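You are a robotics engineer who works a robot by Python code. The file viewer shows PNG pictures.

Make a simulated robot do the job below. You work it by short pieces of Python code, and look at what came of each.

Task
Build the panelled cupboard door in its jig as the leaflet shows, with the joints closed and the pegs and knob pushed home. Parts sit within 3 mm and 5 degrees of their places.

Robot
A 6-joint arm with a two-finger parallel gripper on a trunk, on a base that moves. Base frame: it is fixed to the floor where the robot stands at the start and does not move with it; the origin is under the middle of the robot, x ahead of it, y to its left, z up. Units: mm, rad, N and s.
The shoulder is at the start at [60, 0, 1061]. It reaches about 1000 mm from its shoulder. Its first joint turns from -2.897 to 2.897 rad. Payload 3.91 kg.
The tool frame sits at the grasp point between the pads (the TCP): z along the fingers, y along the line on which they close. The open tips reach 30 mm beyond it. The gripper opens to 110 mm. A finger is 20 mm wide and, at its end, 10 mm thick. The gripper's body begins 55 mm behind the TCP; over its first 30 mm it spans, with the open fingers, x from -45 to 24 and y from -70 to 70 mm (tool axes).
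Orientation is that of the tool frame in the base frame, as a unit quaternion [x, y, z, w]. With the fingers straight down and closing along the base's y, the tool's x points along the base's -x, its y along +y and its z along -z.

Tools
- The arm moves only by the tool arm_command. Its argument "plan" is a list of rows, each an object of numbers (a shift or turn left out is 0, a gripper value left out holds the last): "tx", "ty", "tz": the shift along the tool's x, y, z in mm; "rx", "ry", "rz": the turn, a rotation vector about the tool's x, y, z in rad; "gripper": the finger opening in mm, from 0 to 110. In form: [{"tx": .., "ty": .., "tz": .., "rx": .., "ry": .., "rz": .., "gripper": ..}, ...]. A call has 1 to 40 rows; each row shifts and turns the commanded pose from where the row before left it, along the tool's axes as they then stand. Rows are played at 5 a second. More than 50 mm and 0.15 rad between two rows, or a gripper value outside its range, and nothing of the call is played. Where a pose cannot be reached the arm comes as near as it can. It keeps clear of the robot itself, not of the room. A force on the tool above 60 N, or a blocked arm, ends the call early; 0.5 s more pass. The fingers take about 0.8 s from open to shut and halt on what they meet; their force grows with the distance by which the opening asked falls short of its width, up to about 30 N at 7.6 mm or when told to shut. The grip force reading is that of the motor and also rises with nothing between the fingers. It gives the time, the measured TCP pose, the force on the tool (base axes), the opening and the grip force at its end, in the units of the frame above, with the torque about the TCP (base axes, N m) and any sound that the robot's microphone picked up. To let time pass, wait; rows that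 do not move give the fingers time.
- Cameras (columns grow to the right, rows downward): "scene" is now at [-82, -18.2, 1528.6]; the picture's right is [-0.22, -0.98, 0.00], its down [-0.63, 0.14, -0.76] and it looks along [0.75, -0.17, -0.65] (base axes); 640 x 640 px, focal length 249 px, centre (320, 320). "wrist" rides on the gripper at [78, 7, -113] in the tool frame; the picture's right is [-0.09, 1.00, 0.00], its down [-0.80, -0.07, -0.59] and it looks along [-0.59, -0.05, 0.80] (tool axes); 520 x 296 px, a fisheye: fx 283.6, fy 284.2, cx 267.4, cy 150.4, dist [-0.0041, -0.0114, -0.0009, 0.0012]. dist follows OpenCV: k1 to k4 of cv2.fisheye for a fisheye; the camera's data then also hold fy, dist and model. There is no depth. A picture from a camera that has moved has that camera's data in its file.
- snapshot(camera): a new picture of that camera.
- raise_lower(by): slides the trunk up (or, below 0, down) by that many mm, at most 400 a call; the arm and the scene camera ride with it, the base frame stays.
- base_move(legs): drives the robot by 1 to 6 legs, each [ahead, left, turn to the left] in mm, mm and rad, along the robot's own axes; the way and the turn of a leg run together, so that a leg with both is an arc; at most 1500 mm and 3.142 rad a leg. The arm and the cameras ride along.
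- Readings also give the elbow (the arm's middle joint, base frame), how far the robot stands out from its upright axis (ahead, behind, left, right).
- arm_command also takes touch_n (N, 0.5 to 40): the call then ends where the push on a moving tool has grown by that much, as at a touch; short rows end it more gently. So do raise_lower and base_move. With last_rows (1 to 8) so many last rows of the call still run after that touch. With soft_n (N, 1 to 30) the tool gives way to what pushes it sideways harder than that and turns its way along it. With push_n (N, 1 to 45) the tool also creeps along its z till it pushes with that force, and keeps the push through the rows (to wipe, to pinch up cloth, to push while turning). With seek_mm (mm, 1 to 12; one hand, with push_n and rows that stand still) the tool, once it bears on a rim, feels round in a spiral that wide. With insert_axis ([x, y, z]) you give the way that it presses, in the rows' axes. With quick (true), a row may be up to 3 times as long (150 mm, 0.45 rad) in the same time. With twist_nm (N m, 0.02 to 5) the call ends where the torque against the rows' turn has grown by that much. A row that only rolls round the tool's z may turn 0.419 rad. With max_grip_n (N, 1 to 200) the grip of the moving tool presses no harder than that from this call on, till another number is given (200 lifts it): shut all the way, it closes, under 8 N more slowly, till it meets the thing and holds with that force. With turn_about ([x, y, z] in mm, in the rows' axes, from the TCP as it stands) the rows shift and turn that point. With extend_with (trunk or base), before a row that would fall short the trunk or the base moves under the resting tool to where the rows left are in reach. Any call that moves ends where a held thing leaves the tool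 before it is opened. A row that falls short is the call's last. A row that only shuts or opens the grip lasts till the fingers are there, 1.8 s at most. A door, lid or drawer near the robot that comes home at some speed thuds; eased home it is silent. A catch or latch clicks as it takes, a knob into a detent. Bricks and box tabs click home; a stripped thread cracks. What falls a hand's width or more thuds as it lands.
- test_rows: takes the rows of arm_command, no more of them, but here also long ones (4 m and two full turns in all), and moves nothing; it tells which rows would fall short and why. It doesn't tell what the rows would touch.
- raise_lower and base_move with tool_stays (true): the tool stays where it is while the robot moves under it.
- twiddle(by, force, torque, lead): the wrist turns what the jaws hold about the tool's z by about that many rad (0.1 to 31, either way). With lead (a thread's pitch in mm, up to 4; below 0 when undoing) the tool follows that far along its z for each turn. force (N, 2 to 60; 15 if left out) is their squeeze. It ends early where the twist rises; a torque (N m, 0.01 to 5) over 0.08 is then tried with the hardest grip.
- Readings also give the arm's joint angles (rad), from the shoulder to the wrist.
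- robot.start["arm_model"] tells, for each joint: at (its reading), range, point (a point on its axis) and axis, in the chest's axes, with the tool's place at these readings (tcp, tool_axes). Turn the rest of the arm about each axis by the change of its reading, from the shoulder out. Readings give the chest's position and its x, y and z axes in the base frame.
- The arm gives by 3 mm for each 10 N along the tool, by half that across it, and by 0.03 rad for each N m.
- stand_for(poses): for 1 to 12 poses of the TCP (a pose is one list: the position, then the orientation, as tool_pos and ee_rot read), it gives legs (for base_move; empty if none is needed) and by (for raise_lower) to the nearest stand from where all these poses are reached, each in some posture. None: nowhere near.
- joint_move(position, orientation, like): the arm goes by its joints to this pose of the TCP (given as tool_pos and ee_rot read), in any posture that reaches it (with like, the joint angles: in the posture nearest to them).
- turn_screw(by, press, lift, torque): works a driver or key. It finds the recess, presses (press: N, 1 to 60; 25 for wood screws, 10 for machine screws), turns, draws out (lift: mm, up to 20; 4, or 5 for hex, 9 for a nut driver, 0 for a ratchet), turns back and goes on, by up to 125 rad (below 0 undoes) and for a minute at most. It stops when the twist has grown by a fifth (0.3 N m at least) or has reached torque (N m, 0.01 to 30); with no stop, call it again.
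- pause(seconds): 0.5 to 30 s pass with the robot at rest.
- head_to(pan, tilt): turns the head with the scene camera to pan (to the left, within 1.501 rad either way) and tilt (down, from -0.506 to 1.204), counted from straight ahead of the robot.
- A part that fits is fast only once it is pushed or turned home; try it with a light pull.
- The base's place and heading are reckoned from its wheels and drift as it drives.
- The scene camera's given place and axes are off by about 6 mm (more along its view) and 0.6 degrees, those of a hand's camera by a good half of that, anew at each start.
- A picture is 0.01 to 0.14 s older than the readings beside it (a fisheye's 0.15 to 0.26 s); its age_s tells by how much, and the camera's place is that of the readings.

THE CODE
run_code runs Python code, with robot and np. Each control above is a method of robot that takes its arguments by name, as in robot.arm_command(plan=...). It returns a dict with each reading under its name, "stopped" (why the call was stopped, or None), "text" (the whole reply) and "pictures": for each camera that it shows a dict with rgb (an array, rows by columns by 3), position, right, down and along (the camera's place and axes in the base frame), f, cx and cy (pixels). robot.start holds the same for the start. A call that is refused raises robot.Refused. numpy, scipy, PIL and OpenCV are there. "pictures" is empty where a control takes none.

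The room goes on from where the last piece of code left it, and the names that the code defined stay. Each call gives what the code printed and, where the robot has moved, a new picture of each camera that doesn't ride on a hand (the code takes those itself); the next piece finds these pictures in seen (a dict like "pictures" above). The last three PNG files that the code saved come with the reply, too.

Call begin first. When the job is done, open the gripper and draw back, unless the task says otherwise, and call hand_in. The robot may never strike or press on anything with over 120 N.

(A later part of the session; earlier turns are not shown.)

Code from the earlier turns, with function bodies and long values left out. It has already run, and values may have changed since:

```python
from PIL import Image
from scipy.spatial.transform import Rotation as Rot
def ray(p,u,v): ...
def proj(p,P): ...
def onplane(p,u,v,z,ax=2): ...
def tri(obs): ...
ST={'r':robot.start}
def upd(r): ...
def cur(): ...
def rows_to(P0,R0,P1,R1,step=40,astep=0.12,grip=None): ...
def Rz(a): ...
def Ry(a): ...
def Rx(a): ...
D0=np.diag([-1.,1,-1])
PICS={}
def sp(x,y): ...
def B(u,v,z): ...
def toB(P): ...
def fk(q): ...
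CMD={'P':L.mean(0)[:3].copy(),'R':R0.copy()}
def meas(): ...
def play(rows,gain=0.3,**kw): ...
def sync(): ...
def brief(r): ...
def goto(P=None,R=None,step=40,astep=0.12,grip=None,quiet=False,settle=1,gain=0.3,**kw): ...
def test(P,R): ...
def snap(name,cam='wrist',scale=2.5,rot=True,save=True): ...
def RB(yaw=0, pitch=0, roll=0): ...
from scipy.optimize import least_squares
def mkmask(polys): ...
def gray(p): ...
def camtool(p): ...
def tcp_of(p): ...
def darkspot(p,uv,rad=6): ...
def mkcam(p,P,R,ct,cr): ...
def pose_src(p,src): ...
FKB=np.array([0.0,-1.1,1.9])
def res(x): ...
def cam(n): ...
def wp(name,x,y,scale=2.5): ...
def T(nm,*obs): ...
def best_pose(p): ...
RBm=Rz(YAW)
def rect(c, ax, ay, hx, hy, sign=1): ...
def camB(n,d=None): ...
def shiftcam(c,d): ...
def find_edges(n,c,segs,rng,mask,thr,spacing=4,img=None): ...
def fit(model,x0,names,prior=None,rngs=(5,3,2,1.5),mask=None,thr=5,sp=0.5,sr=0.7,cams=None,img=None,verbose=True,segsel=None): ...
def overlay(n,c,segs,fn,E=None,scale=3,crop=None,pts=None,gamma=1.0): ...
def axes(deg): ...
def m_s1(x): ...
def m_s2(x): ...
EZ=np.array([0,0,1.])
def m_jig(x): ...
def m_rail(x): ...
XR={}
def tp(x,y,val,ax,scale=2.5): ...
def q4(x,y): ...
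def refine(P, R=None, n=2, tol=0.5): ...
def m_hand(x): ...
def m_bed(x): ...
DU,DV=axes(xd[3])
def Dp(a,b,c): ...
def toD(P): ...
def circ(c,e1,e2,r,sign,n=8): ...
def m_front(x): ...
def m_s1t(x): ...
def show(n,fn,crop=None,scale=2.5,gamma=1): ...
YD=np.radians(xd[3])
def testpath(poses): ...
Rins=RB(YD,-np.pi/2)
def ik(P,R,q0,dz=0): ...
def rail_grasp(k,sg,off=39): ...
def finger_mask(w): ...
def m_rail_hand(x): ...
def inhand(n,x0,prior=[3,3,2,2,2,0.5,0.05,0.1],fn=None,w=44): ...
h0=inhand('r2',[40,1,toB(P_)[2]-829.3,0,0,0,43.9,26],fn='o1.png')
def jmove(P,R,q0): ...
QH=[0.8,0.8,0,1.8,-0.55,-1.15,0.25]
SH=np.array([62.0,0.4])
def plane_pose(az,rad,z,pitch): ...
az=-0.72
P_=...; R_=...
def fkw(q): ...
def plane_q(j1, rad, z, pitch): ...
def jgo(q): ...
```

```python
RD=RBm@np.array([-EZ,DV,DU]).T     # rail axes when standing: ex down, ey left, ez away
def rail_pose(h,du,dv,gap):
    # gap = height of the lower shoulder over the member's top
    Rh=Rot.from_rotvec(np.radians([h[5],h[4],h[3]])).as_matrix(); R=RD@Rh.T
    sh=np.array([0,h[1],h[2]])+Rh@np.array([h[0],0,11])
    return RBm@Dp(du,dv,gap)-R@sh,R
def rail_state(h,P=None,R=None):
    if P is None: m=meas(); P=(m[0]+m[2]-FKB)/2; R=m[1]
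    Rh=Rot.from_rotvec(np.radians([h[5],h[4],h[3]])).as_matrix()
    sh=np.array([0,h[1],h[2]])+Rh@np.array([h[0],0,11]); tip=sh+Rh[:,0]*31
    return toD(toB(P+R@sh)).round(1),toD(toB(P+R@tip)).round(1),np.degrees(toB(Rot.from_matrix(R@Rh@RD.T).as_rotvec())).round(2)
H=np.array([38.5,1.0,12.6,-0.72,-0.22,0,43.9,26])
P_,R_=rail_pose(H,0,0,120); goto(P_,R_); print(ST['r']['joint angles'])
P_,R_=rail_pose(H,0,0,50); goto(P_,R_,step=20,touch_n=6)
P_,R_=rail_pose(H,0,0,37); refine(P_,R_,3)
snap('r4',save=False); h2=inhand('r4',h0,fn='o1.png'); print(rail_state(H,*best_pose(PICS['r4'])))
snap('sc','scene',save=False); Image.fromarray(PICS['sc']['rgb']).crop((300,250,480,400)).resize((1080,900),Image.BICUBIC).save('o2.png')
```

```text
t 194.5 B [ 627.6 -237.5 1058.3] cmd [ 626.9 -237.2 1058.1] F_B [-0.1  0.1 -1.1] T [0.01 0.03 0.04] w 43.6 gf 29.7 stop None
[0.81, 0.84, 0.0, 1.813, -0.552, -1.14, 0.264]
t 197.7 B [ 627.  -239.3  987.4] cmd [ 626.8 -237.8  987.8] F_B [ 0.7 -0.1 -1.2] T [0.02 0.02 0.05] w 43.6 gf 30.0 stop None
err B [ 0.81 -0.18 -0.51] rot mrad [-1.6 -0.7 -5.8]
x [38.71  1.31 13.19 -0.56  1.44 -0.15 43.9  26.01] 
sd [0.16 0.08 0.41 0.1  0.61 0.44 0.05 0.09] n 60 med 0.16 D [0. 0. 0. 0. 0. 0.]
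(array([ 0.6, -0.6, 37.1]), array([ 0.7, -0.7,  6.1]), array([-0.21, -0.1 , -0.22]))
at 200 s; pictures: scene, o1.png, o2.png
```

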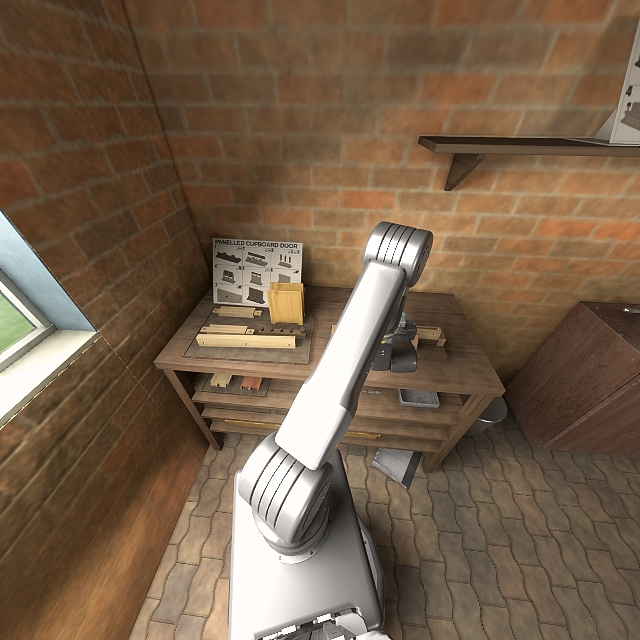

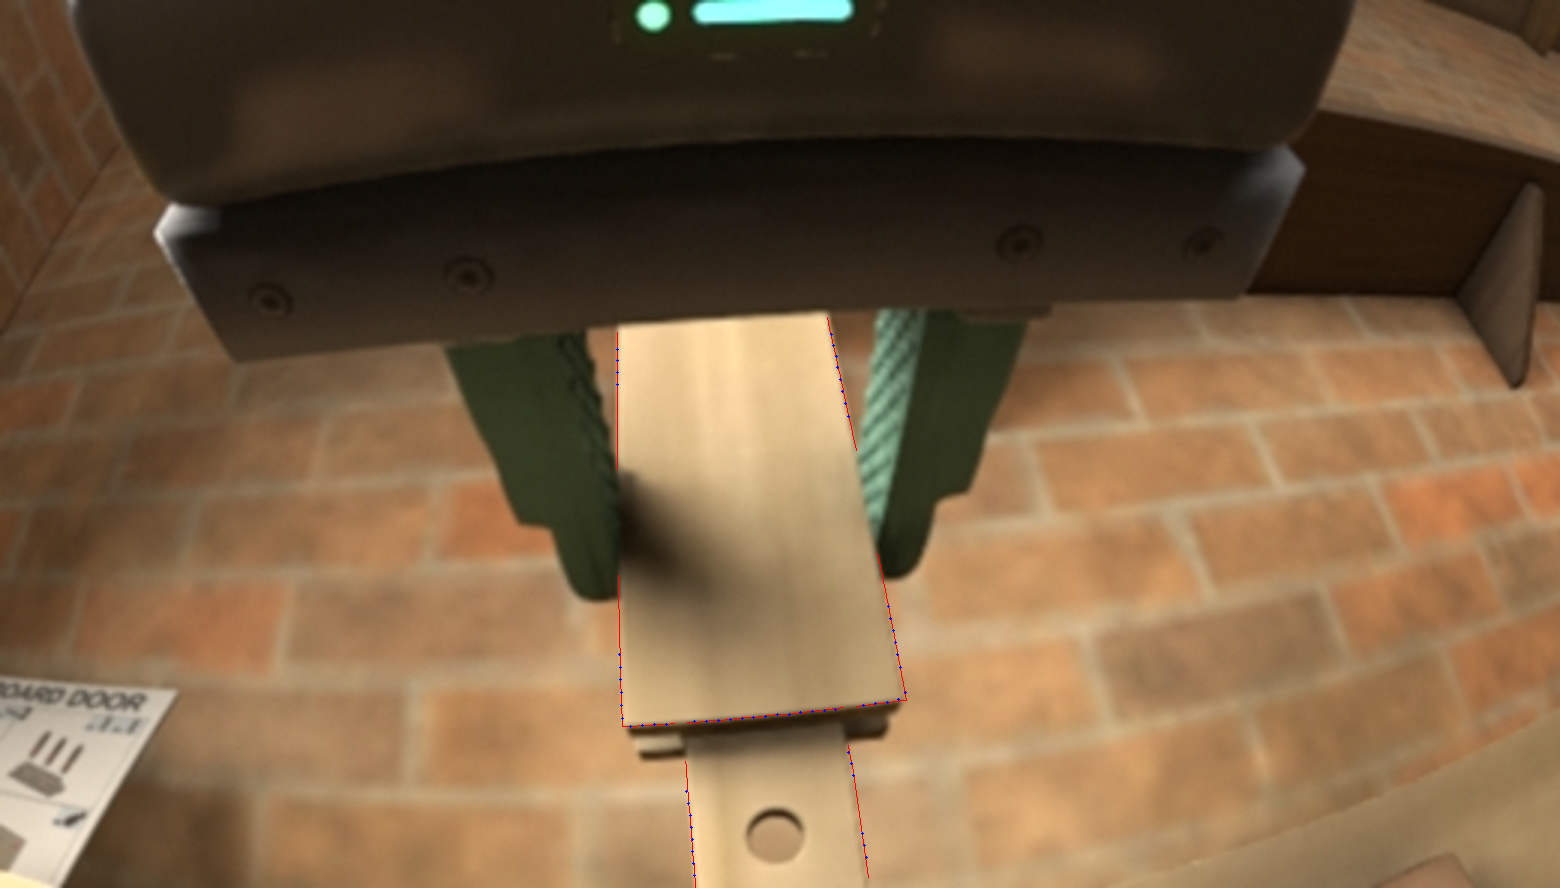

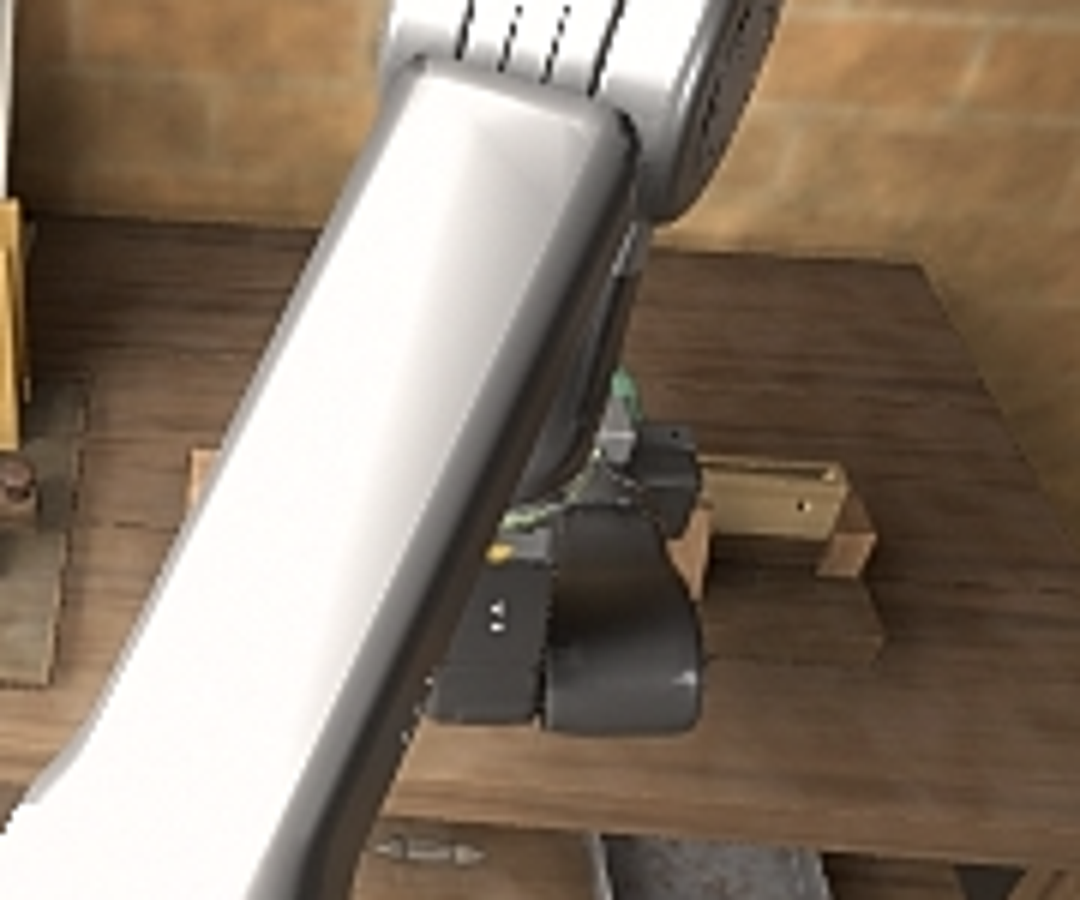

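```python
_m_rh=m_rail_hand
def m_rail_hand(x):
    x0,y,z,a,b,c,W,Wt=x[:8]
    R=Rot.from_rotvec(np.radians([c,b,a])).as_matrix(); o=np.array([0,y,z]); ex,ey,ez=R.T
    return _m_rh(x[:8])+circ(o+(x0+x[8])*ex+7.3*ez,ex,ey,x[9],0,12)
PR=[3,3,0.3,2,0.1,0.1,0.5,0.5,0.5,0.5]
for n in('r2','r3','r4'): h=inhand(n,np.r_[H,17.8,4.1],prior=PR)
H=np.r_[h[0],h[1],12.6,h[3],-0.22,0,h[6:]]
P_,R_=rail_pose(H,0,0,35); refine(P_,R_,3); print(rail_state(H))
P_,R_=rail_pose(H,0,0,24); r=goto(P_,R_,step=1.5,touch_n=4,settle=2); print(rail_state(H))
```

```text
x [38.76  1.09 12.64 -0.74 -0.23 -0.01 43.7  25.86 17.75  4.3 ] 
sd [0.11 0.06 0.29 0.08 0.1  0.1  0.15 0.14 0.11 0.05] n 107 med 0.15 D [0. 0. 0. 0. 0. 0.]
x [38.75  0.97 12.67 -0.7  -0.22 -0.   43.44 25.67 17.85  4.46] 
sd [0.11 0.07 0.29 0.08 0.1  0.1  0.16 0.14 0.11 0.05] n 107 med 0.15 D [0. 0. 0. 0. 0. 0.]
x [38.51  1.46 12.67 -0.44 -0.21 -0.   43.52 25.64 17.78  4.51] 
sd [0.11 0.07 0.29 0.09 0.1  0.1  0.18 0.22 0.11 0.05] n 103 med 0.22 D [0. 0. 0. 0. 0. 0.]
err B [-0.39  0.28  0.08] rot mrad [0.2 0.2 5.6]
(array([-0.4,  0.4, 35.1]), array([-0.4,  0.4,  4.1]), array([0.01, 0.01, 0.32]))
t 203.7 B [ 625.6 -237.9  962.4] cmd [ 626.3 -237.7  962.1] F_B [-0.7  0.5 -1. ] T [0.02 0.04 0.  ] w 43.6 gf 29.5 stop None
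    ['meanF_B [-0.18 -0.13 -0.67]']
(array([-0.6, -0.4, 23.7]), array([-0.7, -0.3, -7.3]), array([ 0.24,  0.14, -0.25]))
at 204 s; pictures: scene
```

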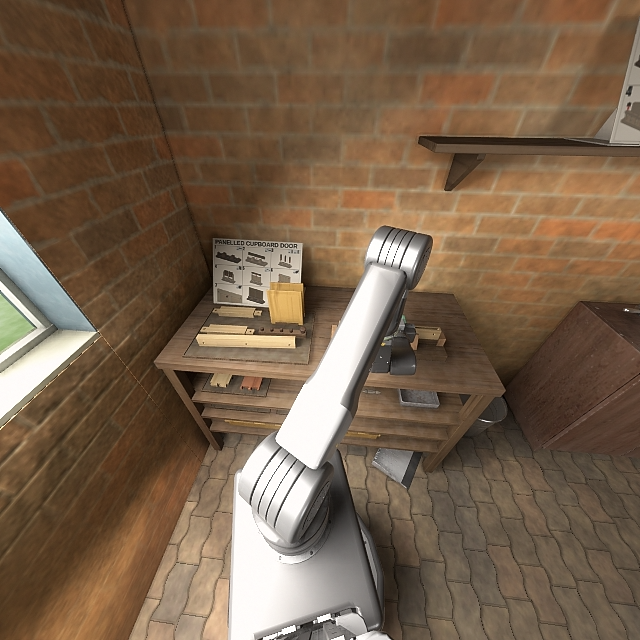

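```python
for g in(16,8,2):
    P_,R_=rail_pose(H,0,0,g); r=goto(P_,R_,step=1.5,touch_n=5,settle=2); print(rail_state(H))
    if r['stopped']: break
snap('r5')
```

```text
t 205.5 B [ 626.  -236.   954.1] cmd [ 626.7 -237.6  954. ] F_B [-0.   2.9  0.9] T [0.2  0.07 0.09] w 43.6 gf 29.6 stop None
    ['meanF_B [-1.2   2.88  0.63]']
(array([-0.1,  1.1, 15.7]), array([ -0.2,   1.1, -15.3]), array([0.08, 0.11, 0.07]))
t 207.3 B [ 626.2 -235.8  948.5] cmd [ 626.5 -237.   946.7] F_B [ 0.  -0.4 -0.6] T [0.01 0.03 0.  ] w 43.6 gf 29.8 stop None
    ['meanF_B [-0.43  0.69 -0.67]']
(array([-0.2,  1. ,  8.8]), array([ -0.3,   1. , -22.2]), array([-0.02,  0.17,  0.  ]))
t 208.9 B [ 626.3 -236.   940. ] cmd [ 626.7 -237.6  940. ] F_B [-1.5  3.   0.4] T [0.16 0.04 0.07] w 43.6 gf 30.3 stop None
    ['meanF_B [-1.35  3.23  0.93]']
(array([0.1, 1.5, 0.7]), array([ -0.1,   1.6, -30.3]), array([0.22, 0.21, 0.08]))
at 209 s; pictures: scene, r5.png
```

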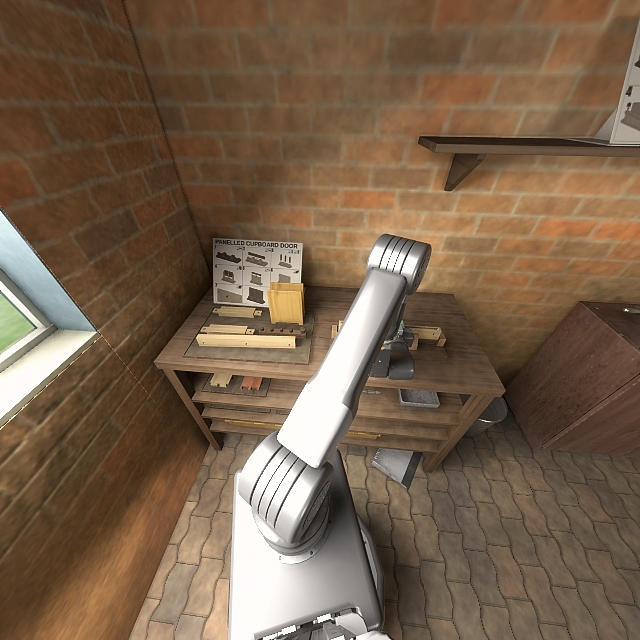

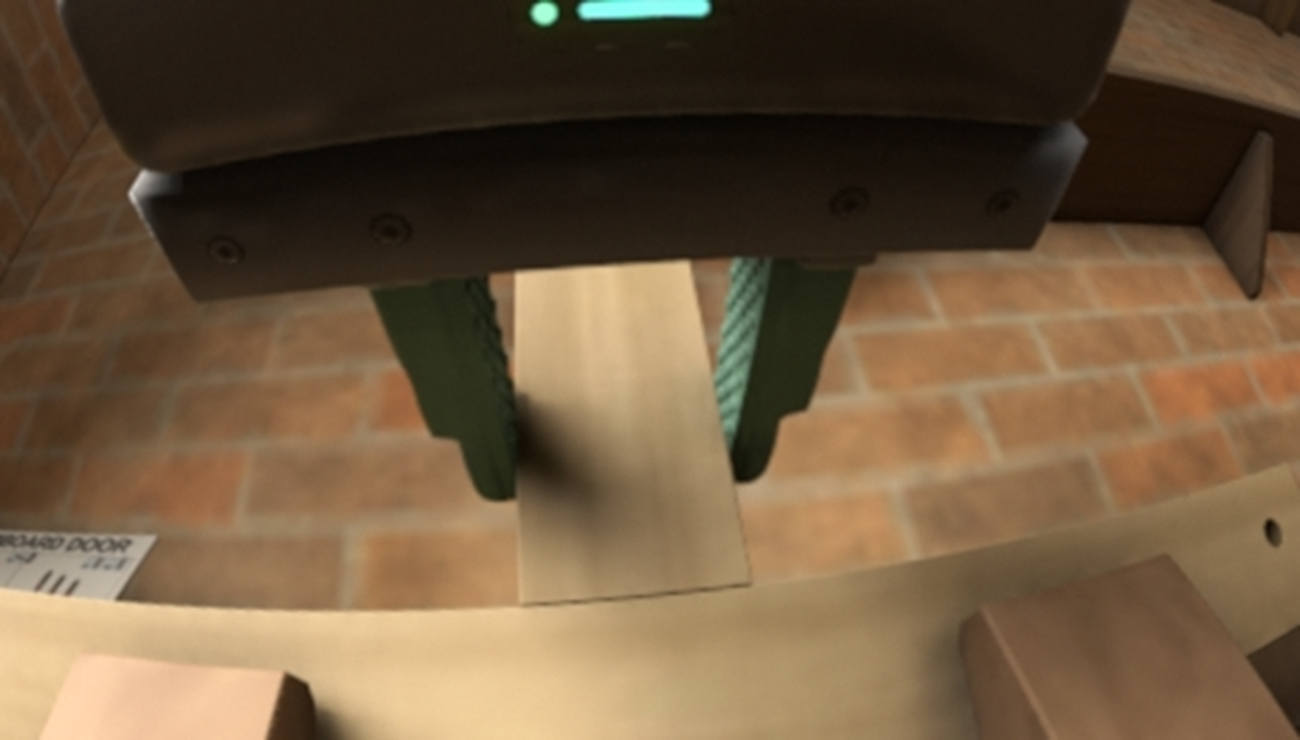

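```python
def moveD(du=0,dv=0,dz=0,n=1,settle=2,**kw):
    d=CMD['R'].T@(RBm@(du*DU+dv*DV+dz*EZ))/n
    return play([dict(tx=d[0],ty=d[1],tz=d[2]) for _ in range(n)]+[{} for _ in range(settle)],gain=0,**kw)
r=moveD(0,1.2,0); brief(r)
for i in range(8):
    r=moveD(0,0,-1.0); brief(r); print(rail_state(H))
    if r['mean force'][2]>20: break
snap('r6')
```

```text
t 210.1 B [ 626.2 -235.7  939.8] cmd [ 626.6 -236.4  940. ] F_B [ 0.5 -0.2 -0.2] T [0.08 0.02 0.03] w 43.6 gf 29.9 stop None
    ['meanF_B [-0.45  0.59 -0.02]']
t 210.8 B [ 626.  -235.5  939.6] cmd [ 626.6 -236.4  939. ] F_B [-1.   0.5  2.9] T [ 0.08 -0.04 -0.03] w 43.6 gf 30.3 stop None
    ['meanF_B [-0.22 -0.55  1.29]']
(array([-0.2,  1.2,  0.6]), array([ -0.2,   1.1, -30.4]), array([-0.14, -0.09, -0.17]))
t 211.5 B [ 625.8 -235.6  939.5] cmd [ 626.6 -236.4  938. ] F_B [ 0.1 -0.3  5.5] T [ 0.11 -0.11  0.  ] w 43.6 gf 29.9 stop None
    ['meanF_B [-0.77 -0.44  5.43]']
(array([-0.2,  1.3,  0.8]), array([ -0.1,   1.4, -30.2]), array([ 0.05, -0.22, -0.17]))
t 212.2 B [ 626.4 -237.2  938.7] cmd [ 626.6 -236.4  937. ] F_B [-1.  -0.4 11. ] T [ 0.11 -0.12  0.  ] w 43.6 gf 29.9 stop None
    ['meanF_B [-0.19 -0.12  9.52]']
(array([-0.1,  1.5,  0.1]), array([  0.2,   1.5, -30.9]), array([ 0.1 , -0.54, -0.18]))
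t 212.9 B [ 626.4 -237.2  938.6] cmd [ 626.6 -236.4  936. ] F_B [-2.   0.9 13.1] T [ 0.12 -0.14 -0.02] w 43.2 gf 29.7 stop None
    ['meanF_B [-1.54  0.39 13.05]']
(array([-0.1,  1.4,  0.1]), array([  0.2,   1.5, -30.9]), array([ 0.1 , -0.54, -0.02]))
t 213.6 B [ 626.4 -237.3  938.6] cmd [ 626.6 -236.4  935. ] F_B [-1.4  0.5 13. ] T [ 0.11 -0.12 -0.02] w 43.2 gf 29.6 stop None
    ['meanF_B [-1.88  0.14 13.25]']
(array([-0.3,  0.9,  0. ]), array([ -0.1,   0.9, -31. ]), array([-0.08, -0.41, -0.01]))
t 214.3 B [ 626.4 -237.3  938.5] cmd [ 626.6 -236.4  934. ] F_B [-3.1 -0.3 14.2] T [ 0.08 -0.14 -0.03] w 43.2 gf 29.7 stop None
    ['meanF_B [-2.5   0.09 15.37]']
(array([-0.2,  1.4, -0.1]), array([  0.2,   1.4, -31.1]), array([-0.04, -0.65, -0.  ]))
t 215.0 B [ 626.2 -237.3  938.4] cmd [ 626.6 -236.4  933. ] F_B [-0.7 -0.  17.2] T [ 0.07 -0.23 -0.03] w 43.2 gf 29.6 stop None
    ['meanF_B [-0.22  0.01 17.35]']
(array([0. , 1.1, 0.1]), array([  0.5,   1.1, -30.9]), array([-0.08, -0.9 , -0.1 ]))
t 215.7 B [ 626.  -237.3  938.2] cmd [ 626.6 -236.4  932. ] F_B [ 0.6  0.4 22.2] T [ 0.03 -0.33 -0.05] w 43.2 gf 29.9 stop None
    ['meanF_B [-0.55  0.66 21.97]']
(array([0.2, 1. , 0.2]), array([  0.8,   0.9, -30.8]), array([-0.2 , -1.17, -0.08]))
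at 216 s; pictures: scene, r6.png
```

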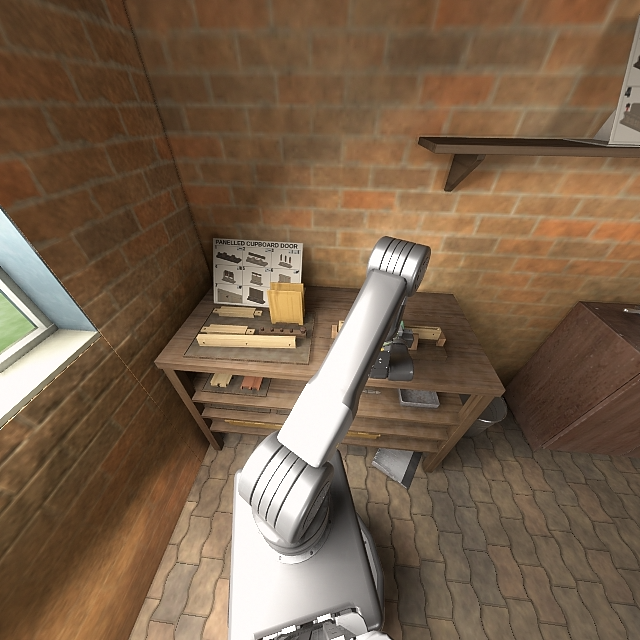

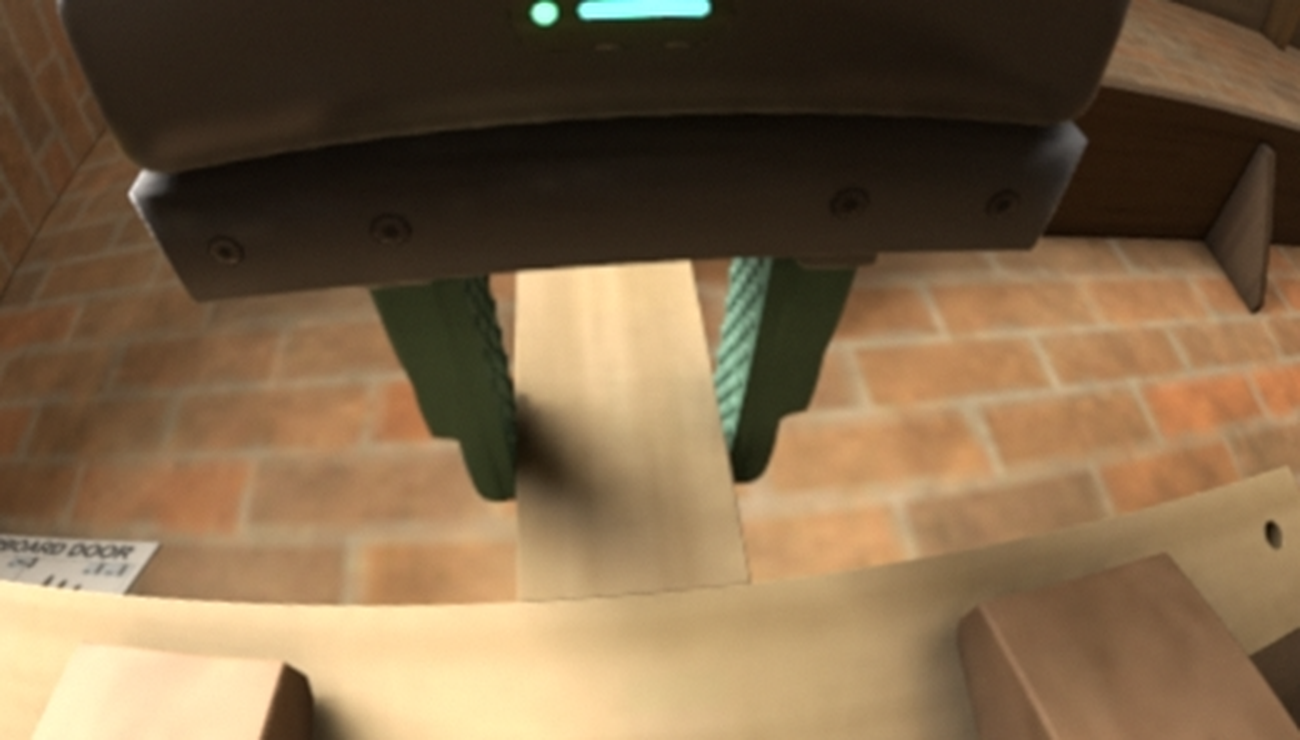

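```python
r=moveD(0,0,6.5,n=3); brief(r)
r=play([{'gripper':62},{},{},{}],gain=0); brief(r)
snap('r7',save=False)
r=moveD(-60,0,10,n=4); brief(r)
r=play([{'gripper':110},{},{},{}]); snap('r8')
```

```text
t 217.3 B [ 626.8 -236.7  938.8] cmd [ 626.6 -236.4  938.5] F_B [-0.4 -2.8  2.3] T [-0.08 -0.13 -0.04] w 43.2 gf 29.3 stop None
    ['meanF_B [ 0.67 -1.9   2.42]']
t 218.7 B [ 625.8 -234.6  938.4] cmd [ 626.6 -236.4  938.5] F_B [ 0.2 -0.7  0.1] T [-0.02 -0.02  0.  ] w 62.5 gf 0.1 stop None
    ['meanF_B [ 0.48 -0.41  0.83]']
t 220.5 B [ 565.3 -234.8  950. ] cmd [ 566.6 -237.   948.5] F_B [0.2 0.6 0.7] T [-0.01 -0.03 -0.01] w 62.5 gf 0.0 stop None
    ['meanF_B [-0.22  0.19  0.  ]']
at 223 s; pictures: scene, r8.png
```

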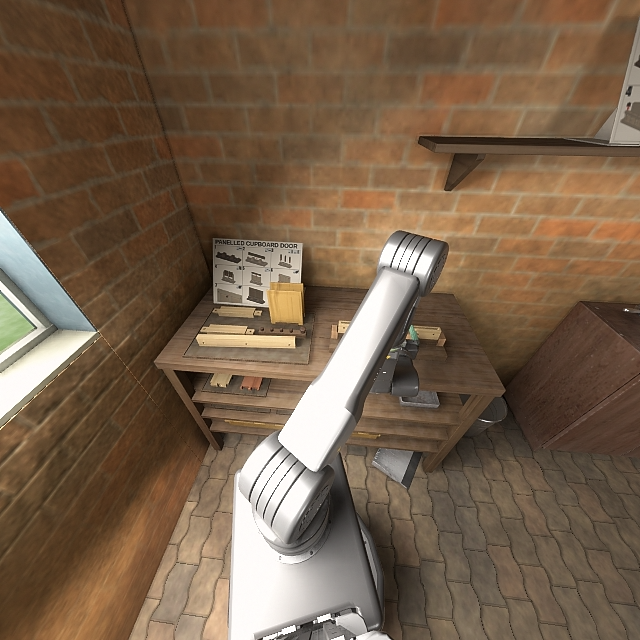

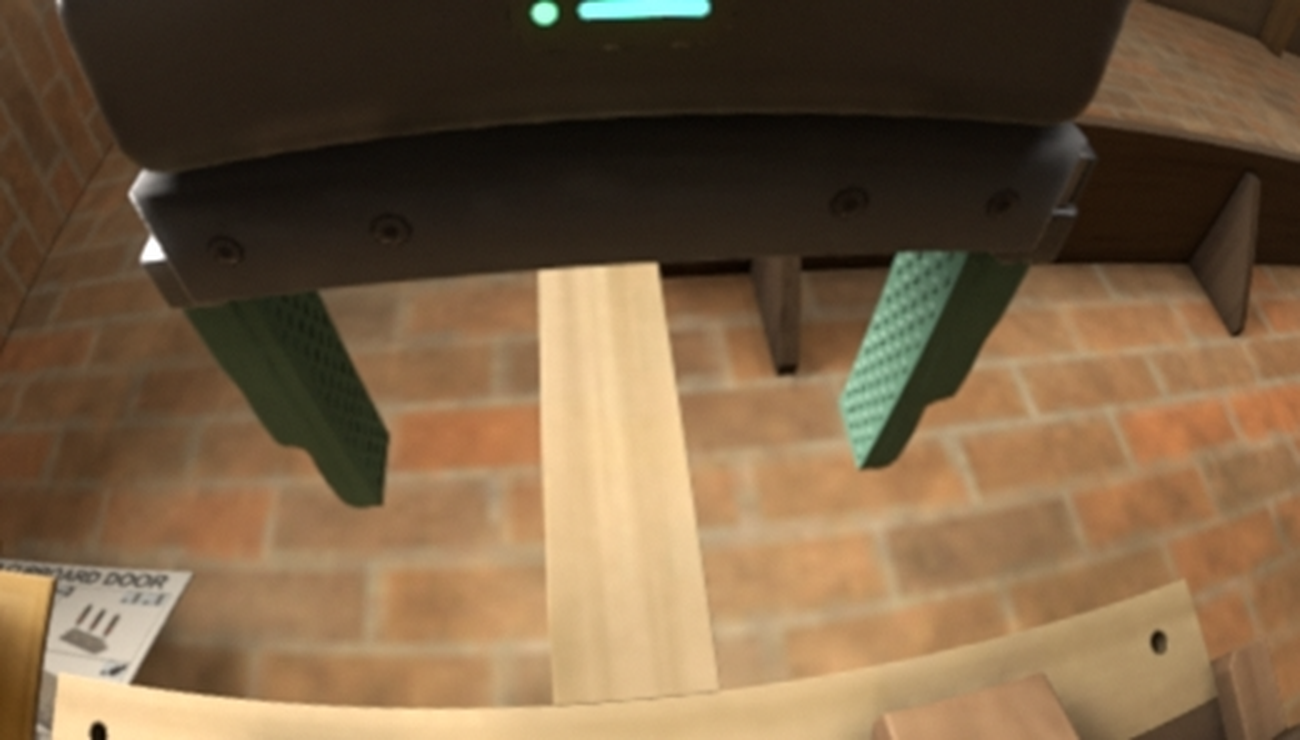

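```python
def to_down():
    P,R=fkw(plane_q(0.45,520,1170,1.5)); goto(P,R,quiet=True)
    for pt in(1.15,0.6,0.0): jgo(plane_q(0.45,520,1170,pt))
def to_level():
    P,R=fkw(plane_q(0.45,520,1200,0.2)); goto(P,R,quiet=True)
    for pt in(0.7,1.3,1.55): jgo(plane_q(0.45,520,1200,pt))
for pt in(0,0.6,1.15,1.5): q=plane_q(0.45,520,1170,pt); print(q,toB(fkw(q)[0]))
r=moveD(-20,0,100,n=4)
to_down()
goto(B(560,300,1100),RB(-0.8),quiet=True)
Pg,Rg=rail_grasp('n',1)
goto(Pg+[0,0,100],Rg,grip=52,quiet=True)
refine(Pg+[0,0,30],Rg,3)
snap('r1',save=False)
x,cs,E=fit(m_rail,XR['n'],['r1'],prior=[5,5,0.3,1,0.1,0.3,0.3,1,0.3],mask=finger_mask(52),sp=0.01,sr=0.01,rngs=(4,2,1.5))
print(XR['n'])
overlay('r1',cs['r1'],m_rail(x),'o1.png',E['r1'],scale=2.5)
```

```text
[0.45  0.512 0.    1.155 0.    1.475 0.   ] [ 565.675 -113.799 1170.   ]
[0.45  0.284 0.    1.566 0.    0.691 0.   ] [ 565.675 -113.799 1170.   ]
[ 0.45   0.247  0.     1.89   0.    -0.145  0.   ] [ 565.675 -113.799 1170.   ]
[ 0.45   0.359  0.     2.023  0.    -0.74   0.   ] [ 565.675 -113.799 1170.   ]
[ 565.6 -113.  1170.1] [0.452, 0.25, 0.0, 1.899, -0.03, -0.159, 0.028] None
[ 566.1 -113.3 1169.6] [0.45, 0.286, 0.0, 1.567, 0.0, 0.689, 0.003] None
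[ 565.9 -113.1 1169.6] [0.45, 0.511, 0.0, 1.157, 0.0, 1.473, 0.002] None
err B [0.74 0.2  1.08] rot mrad [ 0.   0.  -2.6]
x [637.9  411.65 829.24   1.68 158.2   43.56 220.84  25.88 821.23] 
sd [0.08 0.12 0.29 0.07 0.1  0.13 0.3  0.2  0.3 ] n 84 med 0.16 D [0. 0. 0. 0. 0. 0.]
[637.663 411.498 829.404   1.812 158.2    44.143 220.84   26.61  821.237]
at 240 s; pictures: scene, o1.png
```

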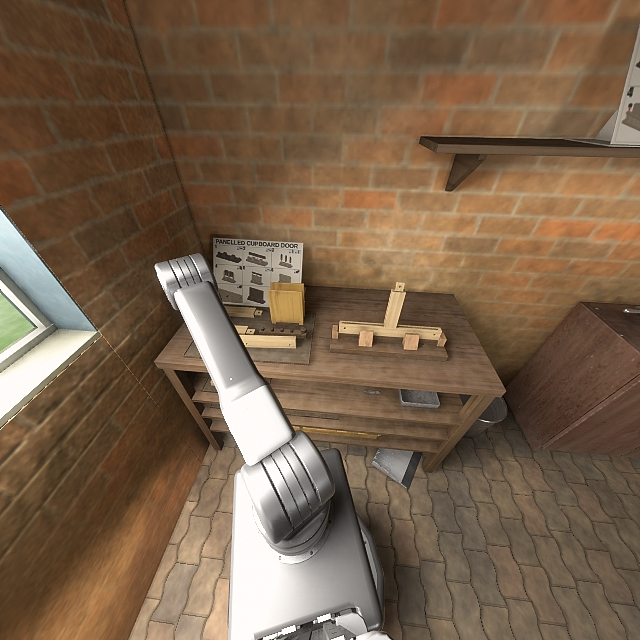

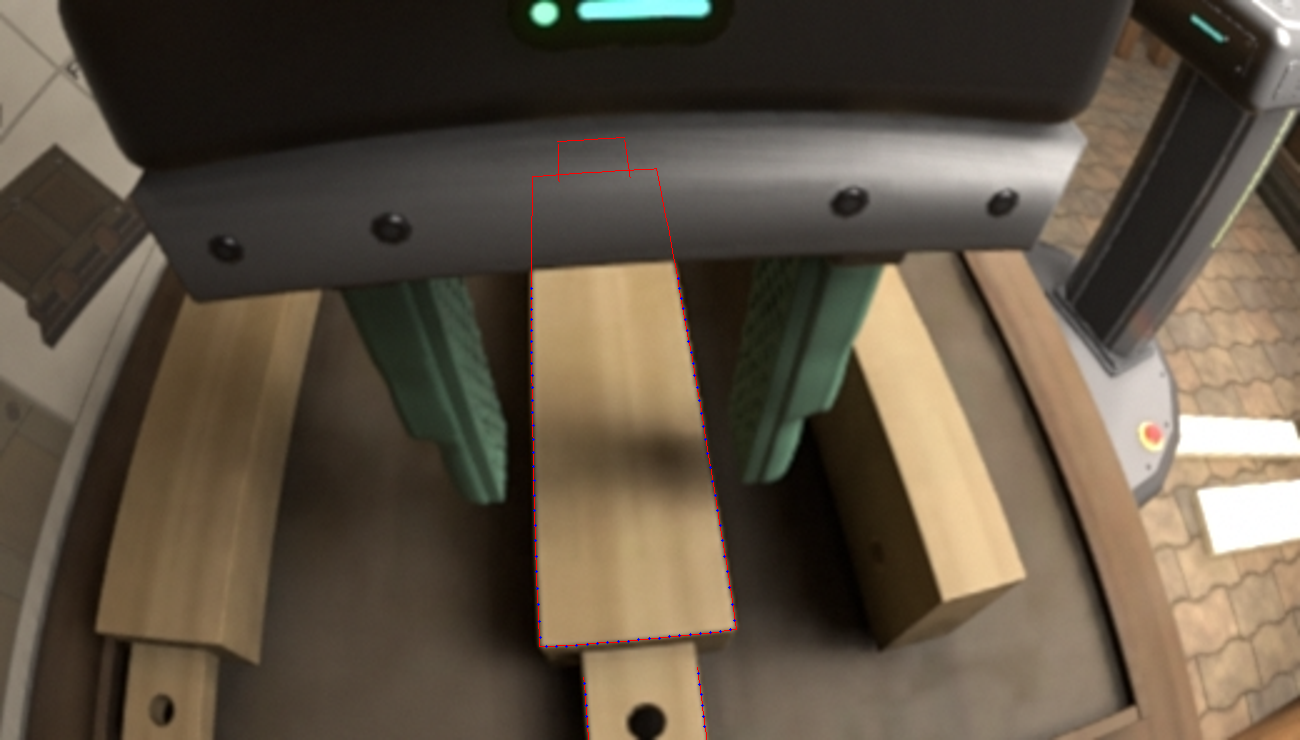

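```python
r=goto(Pg+B(0.3,0,0),Rg,step=10,touch_n=5)
r=play([{'gripper':0},{},{},{}]); brief(r)
snap('r2',save=False); P_,R_=best_pose(PICS['r2']); print(toB(P_),toB(Rot.from_matrix(R_@Rg.T).as_rotvec())*1000)
zrob=toB(P_)[2]-829.3; bb=-np.degrees(Rot.from_matrix(R_@Rg.T).as_rotvec()@R_[:,1]); print('z by pose',zrob,'b',bb)
h=inhand('r2',[39,1,zrob+1,0,bb,0,43.7,25.86,17.75,4.3],prior=[3,3,3,2,0.1,0.1,0.02,0.1,0.5,0.5],fn='o1.png')
goto(CMD['P']+[0,0,15],step=8,settle=3)
goto(CMD['P']+[0,0,60],step=30,settle=3)
snap('r3',save=False); _=inhand('r3',h,prior=PR)
goto(B(560,400,1000),RB(-np.pi/2),quiet=True)
goto(B(520,250,1170),RB(-0.8),quiet=True)
to_level()
```

```text
t 241.2 B [634.6 450.3 841.1] cmd [635.4 450.4 839.6] F_B [-0.2 -0.3  0.2] T [ 0.02 -0.03  0.  ] w 52.8 gf 0.1 stop None
t 242.6 B [634.2 450.7 841.6] cmd [635.  450.5 840.2] F_B [0.5 0.2 1.5] T [-0.2  -0.01  0.04] w 43.4 gf 29.6 stop None
    ['meanF_B [-0.08  0.15  0.67]']
[634.226 450.451 840.797] [-1.687  0.275  7.81 ]
z by pose 11.496827544053303 b 0.09610669249605902
x [39.58  1.04 12.88  0.29  0.09  0.   43.7  25.87 17.82  4.33] 
sd [0.12 0.06 0.32 0.07 0.1  0.1  0.02 0.08 0.11 0.05] n 108 med 0.15 D [0. 0. 0. 0. 0. 0.]
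t 244.2 B [633.9 450.1 856. ] cmd [634.7 450.4 855.5] F_B [ 0.1 -0.3 -1.2] T [ 0.02 -0.    0.  ] w 43.4 gf 29.9 stop None
    ['meanF_B [-0.23  0.2  -0.52]']
t 245.3 B [633.5 448.3 916.6] cmd [634.3 449.8 915.8] F_B [ 0.1  0.3 -0.8] T [ 0.06 -0.    0.04] w 43.4 gf 30.3 stop None
    ['meanF_B [-0.41 -0.27 -0.47]']
x [39.58  0.89 12.91  0.33  0.09  0.01 43.54 25.61 17.93  4.48] 
sd [0.11 0.06 0.29 0.07 0.1  0.1  0.15 0.14 0.1  0.05] n 108 med 0.12 D [0. 0. 0. 0. 0. 0.]
[ 564.6 -112.2 1200.9] [0.447, 0.23, 0.0, 1.581, -0.003, 0.625, 0.0] None
[ 565.4 -112.1 1200. ] [0.449, 0.223, 0.0, 1.92, 0.0, -0.307, -0.003] None
[ 565.5 -113.1 1199.7] [0.45, 0.312, 0.0, 2.004, -0.003, -0.726, 0.003] None
at 257 s; pictures: scene, o1.png
```

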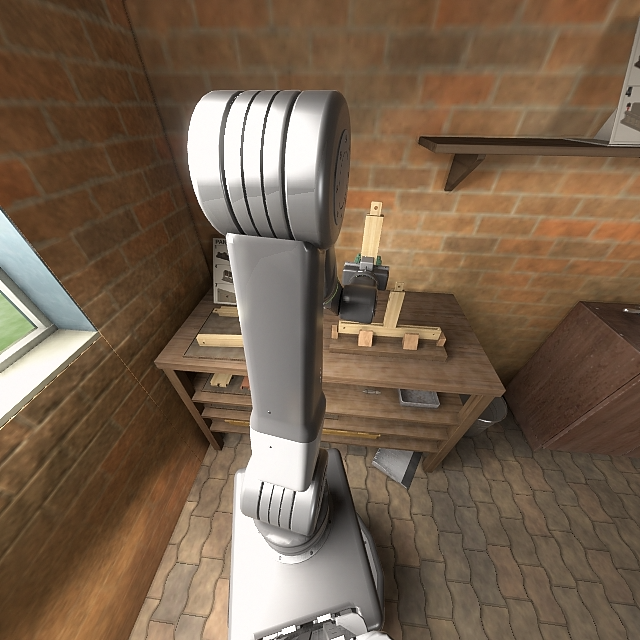

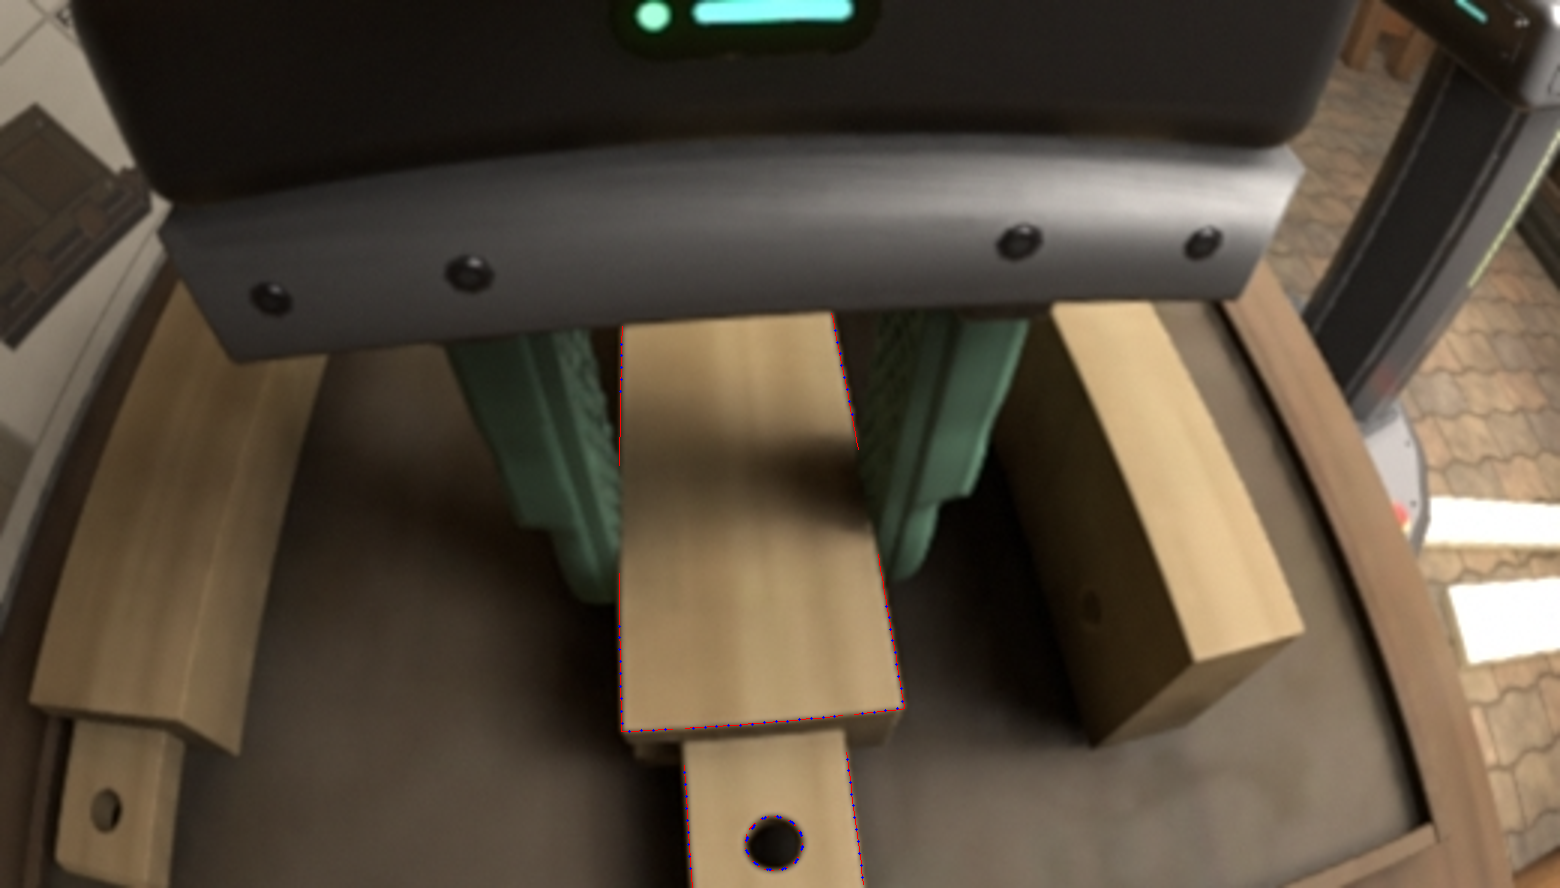

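```python
def m_face(x):
    du,dv,dz=x[:3]; S=[]
    P=lambda b,c:Dp(-11+du,b+dv,c+dz)
    for a,b in[(-186,-120),(-120,-25),(25,120),(120,186)]: S.append((P(a,0),P(b,0),-EZ,0))
    for s in(1,-1):
        S.append((P(s*189,-2),P(s*189,-30),-s*DV,0)); S+=circ(P(s*167,-17.5),DV,EZ,3.8,-1)
    return S
for n in('r8',): x,cs,E=fit(m_face,[0,0,0],[n],sp=0.01,sr=0.01,rngs=(4,2,1.5))
Rl=RB(YD-0.1,-np.pi/2)
goto(B(560,-400,1190),Rl,quiet=True)
H=np.r_[h[0],h[1],h[2],h[3],h[4],0,h[6:]]
P_,R_=rail_pose(H,0,-166.3,150); goto(P_,R_,quiet=True)
P_,R_=rail_pose(H,0,-166.3,50); goto(P_,R_,step=20,touch_n=6)
snap('r4',save=False); h2=inhand('r4',H,prior=PR,fn='o1.png')
```

```text
x [0.19 1.77 1.07] 
sd [0.16 0.15 0.08] n 135 med 0.51 D [0. 0. 0. 0. 0. 0.]
t 266.2 B [ 629.3 -402.3  988.3] cmd [ 628.5 -403.1  988.8] F_B [ 0.4 -0.6 -1.1] T [-0.01  0.02  0.01] w 43.4 gf 30.4 stop None
x [39.28  1.41 12.9   0.36  0.1   0.   43.68 25.47 17.95  4.55] 
sd [0.12 0.07 0.29 0.08 0.1  0.1  0.18 0.16 0.11 0.06] n 106 med 0.28 D [0. 0. 0. 0. 0. 0.]
at 267 s; pictures: scene, o1.png
```

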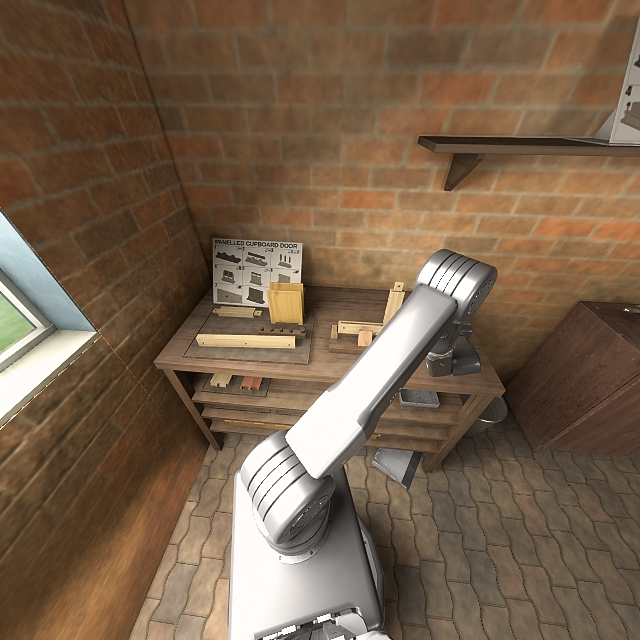

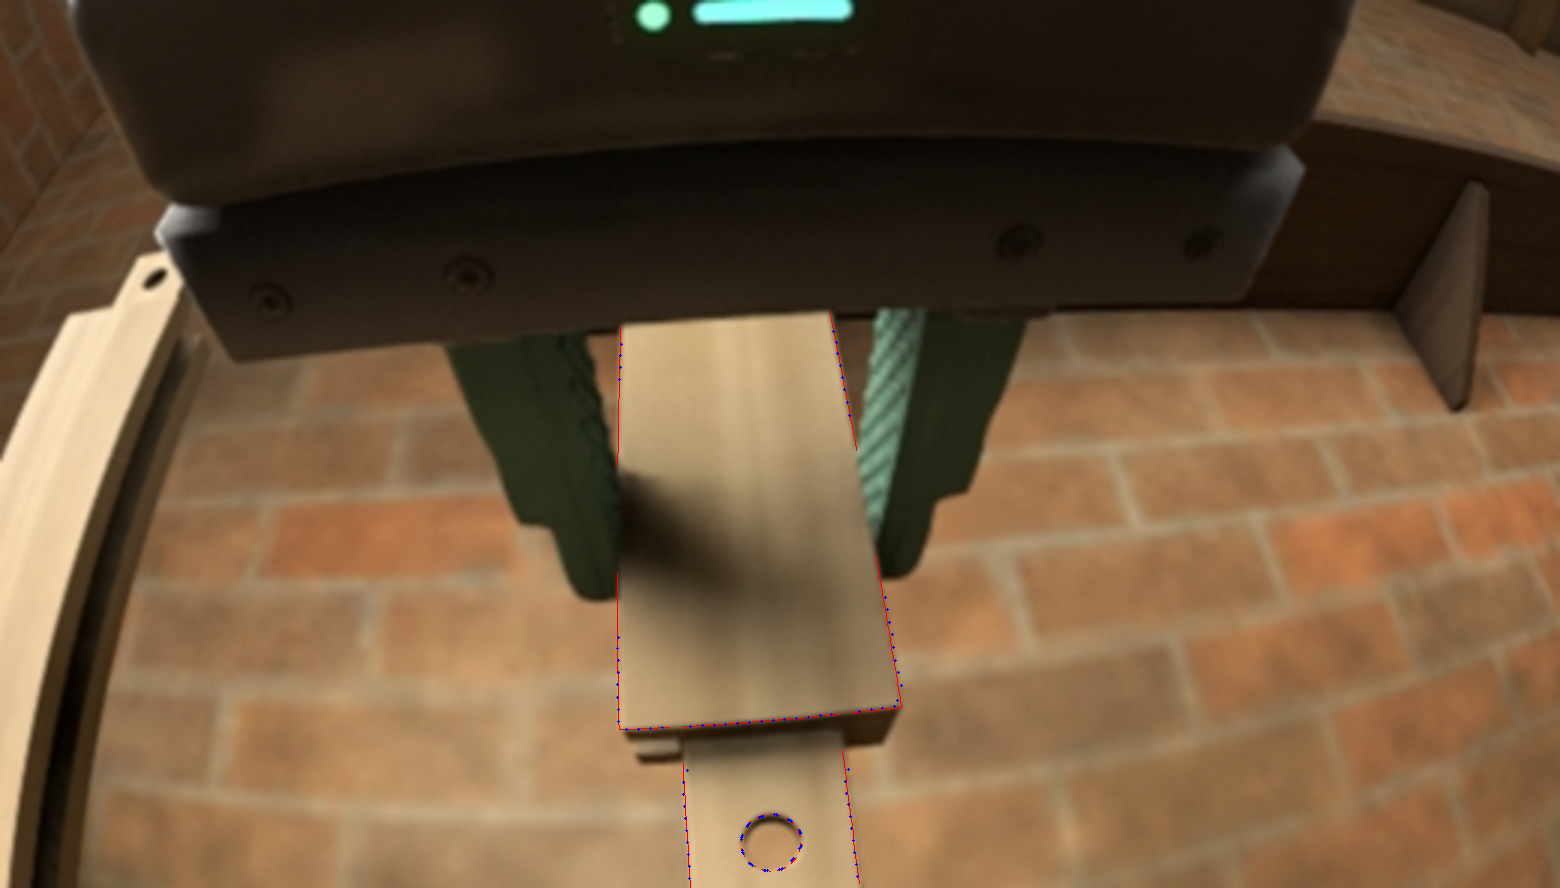

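```python
H=np.r_[h2[0],h2[1],h[2]-0.1,h2[3],h[4],0,h[6:]]
def insert_rail(H,du,dv):
    P_,R_=rail_pose(H,du,dv,36); refine(P_,R_,3); print(rail_state(H))
    for g in(24,16,8,2):
        P_,R_=rail_pose(H,du,dv,g); r=goto(P_,R_,step=1.5,touch_n=5,settle=2); print(rail_state(H))
        if r['stopped']: break
    return r
r=insert_rail(H,0,-165.6)
snap('r5')
```

```text
err B [-0.77  0.45  0.13] rot mrad [-0.4 -0.9 -1.6]
(array([  -0.7, -165.2,   36.1]), array([  -0.7, -165.2,    5.1]), array([-0.02, -0.05, -0.09]))
t 270.8 B [ 628.5 -403.   964.9] cmd [ 628.3 -403.1  963.4] F_B [ 0.2  0.7 -0.8] T [ 0.05 -0.03  0.02] w 43.4 gf 30.3 stop None
    ['meanF_B [-0.05  0.37 -0.26]']
(array([  -0.6, -166.4,   24.8]), array([  -0.5, -166.4,   -6.2]), array([ 0.07, -0.12, -0.  ]))
t 272.6 B [ 628.6 -404.4  954.7] cmd [ 628.3 -403.5  954.7] F_B [ 0.3  0.7 -0.9] T [ 0.03 -0.    0.  ] w 43.4 gf 29.7 stop None
    ['meanF_B [-0.19  0.38 -0.51]']
(array([  -0.2, -166.9,   14.9]), array([  -0.2, -166.9,  -16.1]), array([ 0.06, -0.04,  0.15]))
t 274.4 B [ 628.3 -403.8  946.5] cmd [ 628.3 -403.3  946.6] F_B [ 0.6 -0.1 -1.3] T [-0.04 -0.04 -0.01] w 43.4 gf 30.8 stop None
    ['meanF_B [ 0.98 -0.62 -0.74]']
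(array([  -0.8, -166.6,    6.6]), array([  -0.8, -166.7,  -24.4]), array([-0.02, -0.05, -0.09]))
t 275.8 B [ 628.5 -402.4  941.7] cmd [ 628.3 -402.9  941. ] F_B [ 0.3 -0.8 -0.3] T [-0.04  0.03  0.06] w 43.4 gf 29.9 stop None
    ['meanF_B [-0.26 -0.73 -0.55]']
(array([  -0.7, -165.4,    1.2]), array([  -0.7, -165.4,  -29.8]), array([ 0.04,  0.04, -0.  ]))
at 276 s; pictures: scene, r5.png
```

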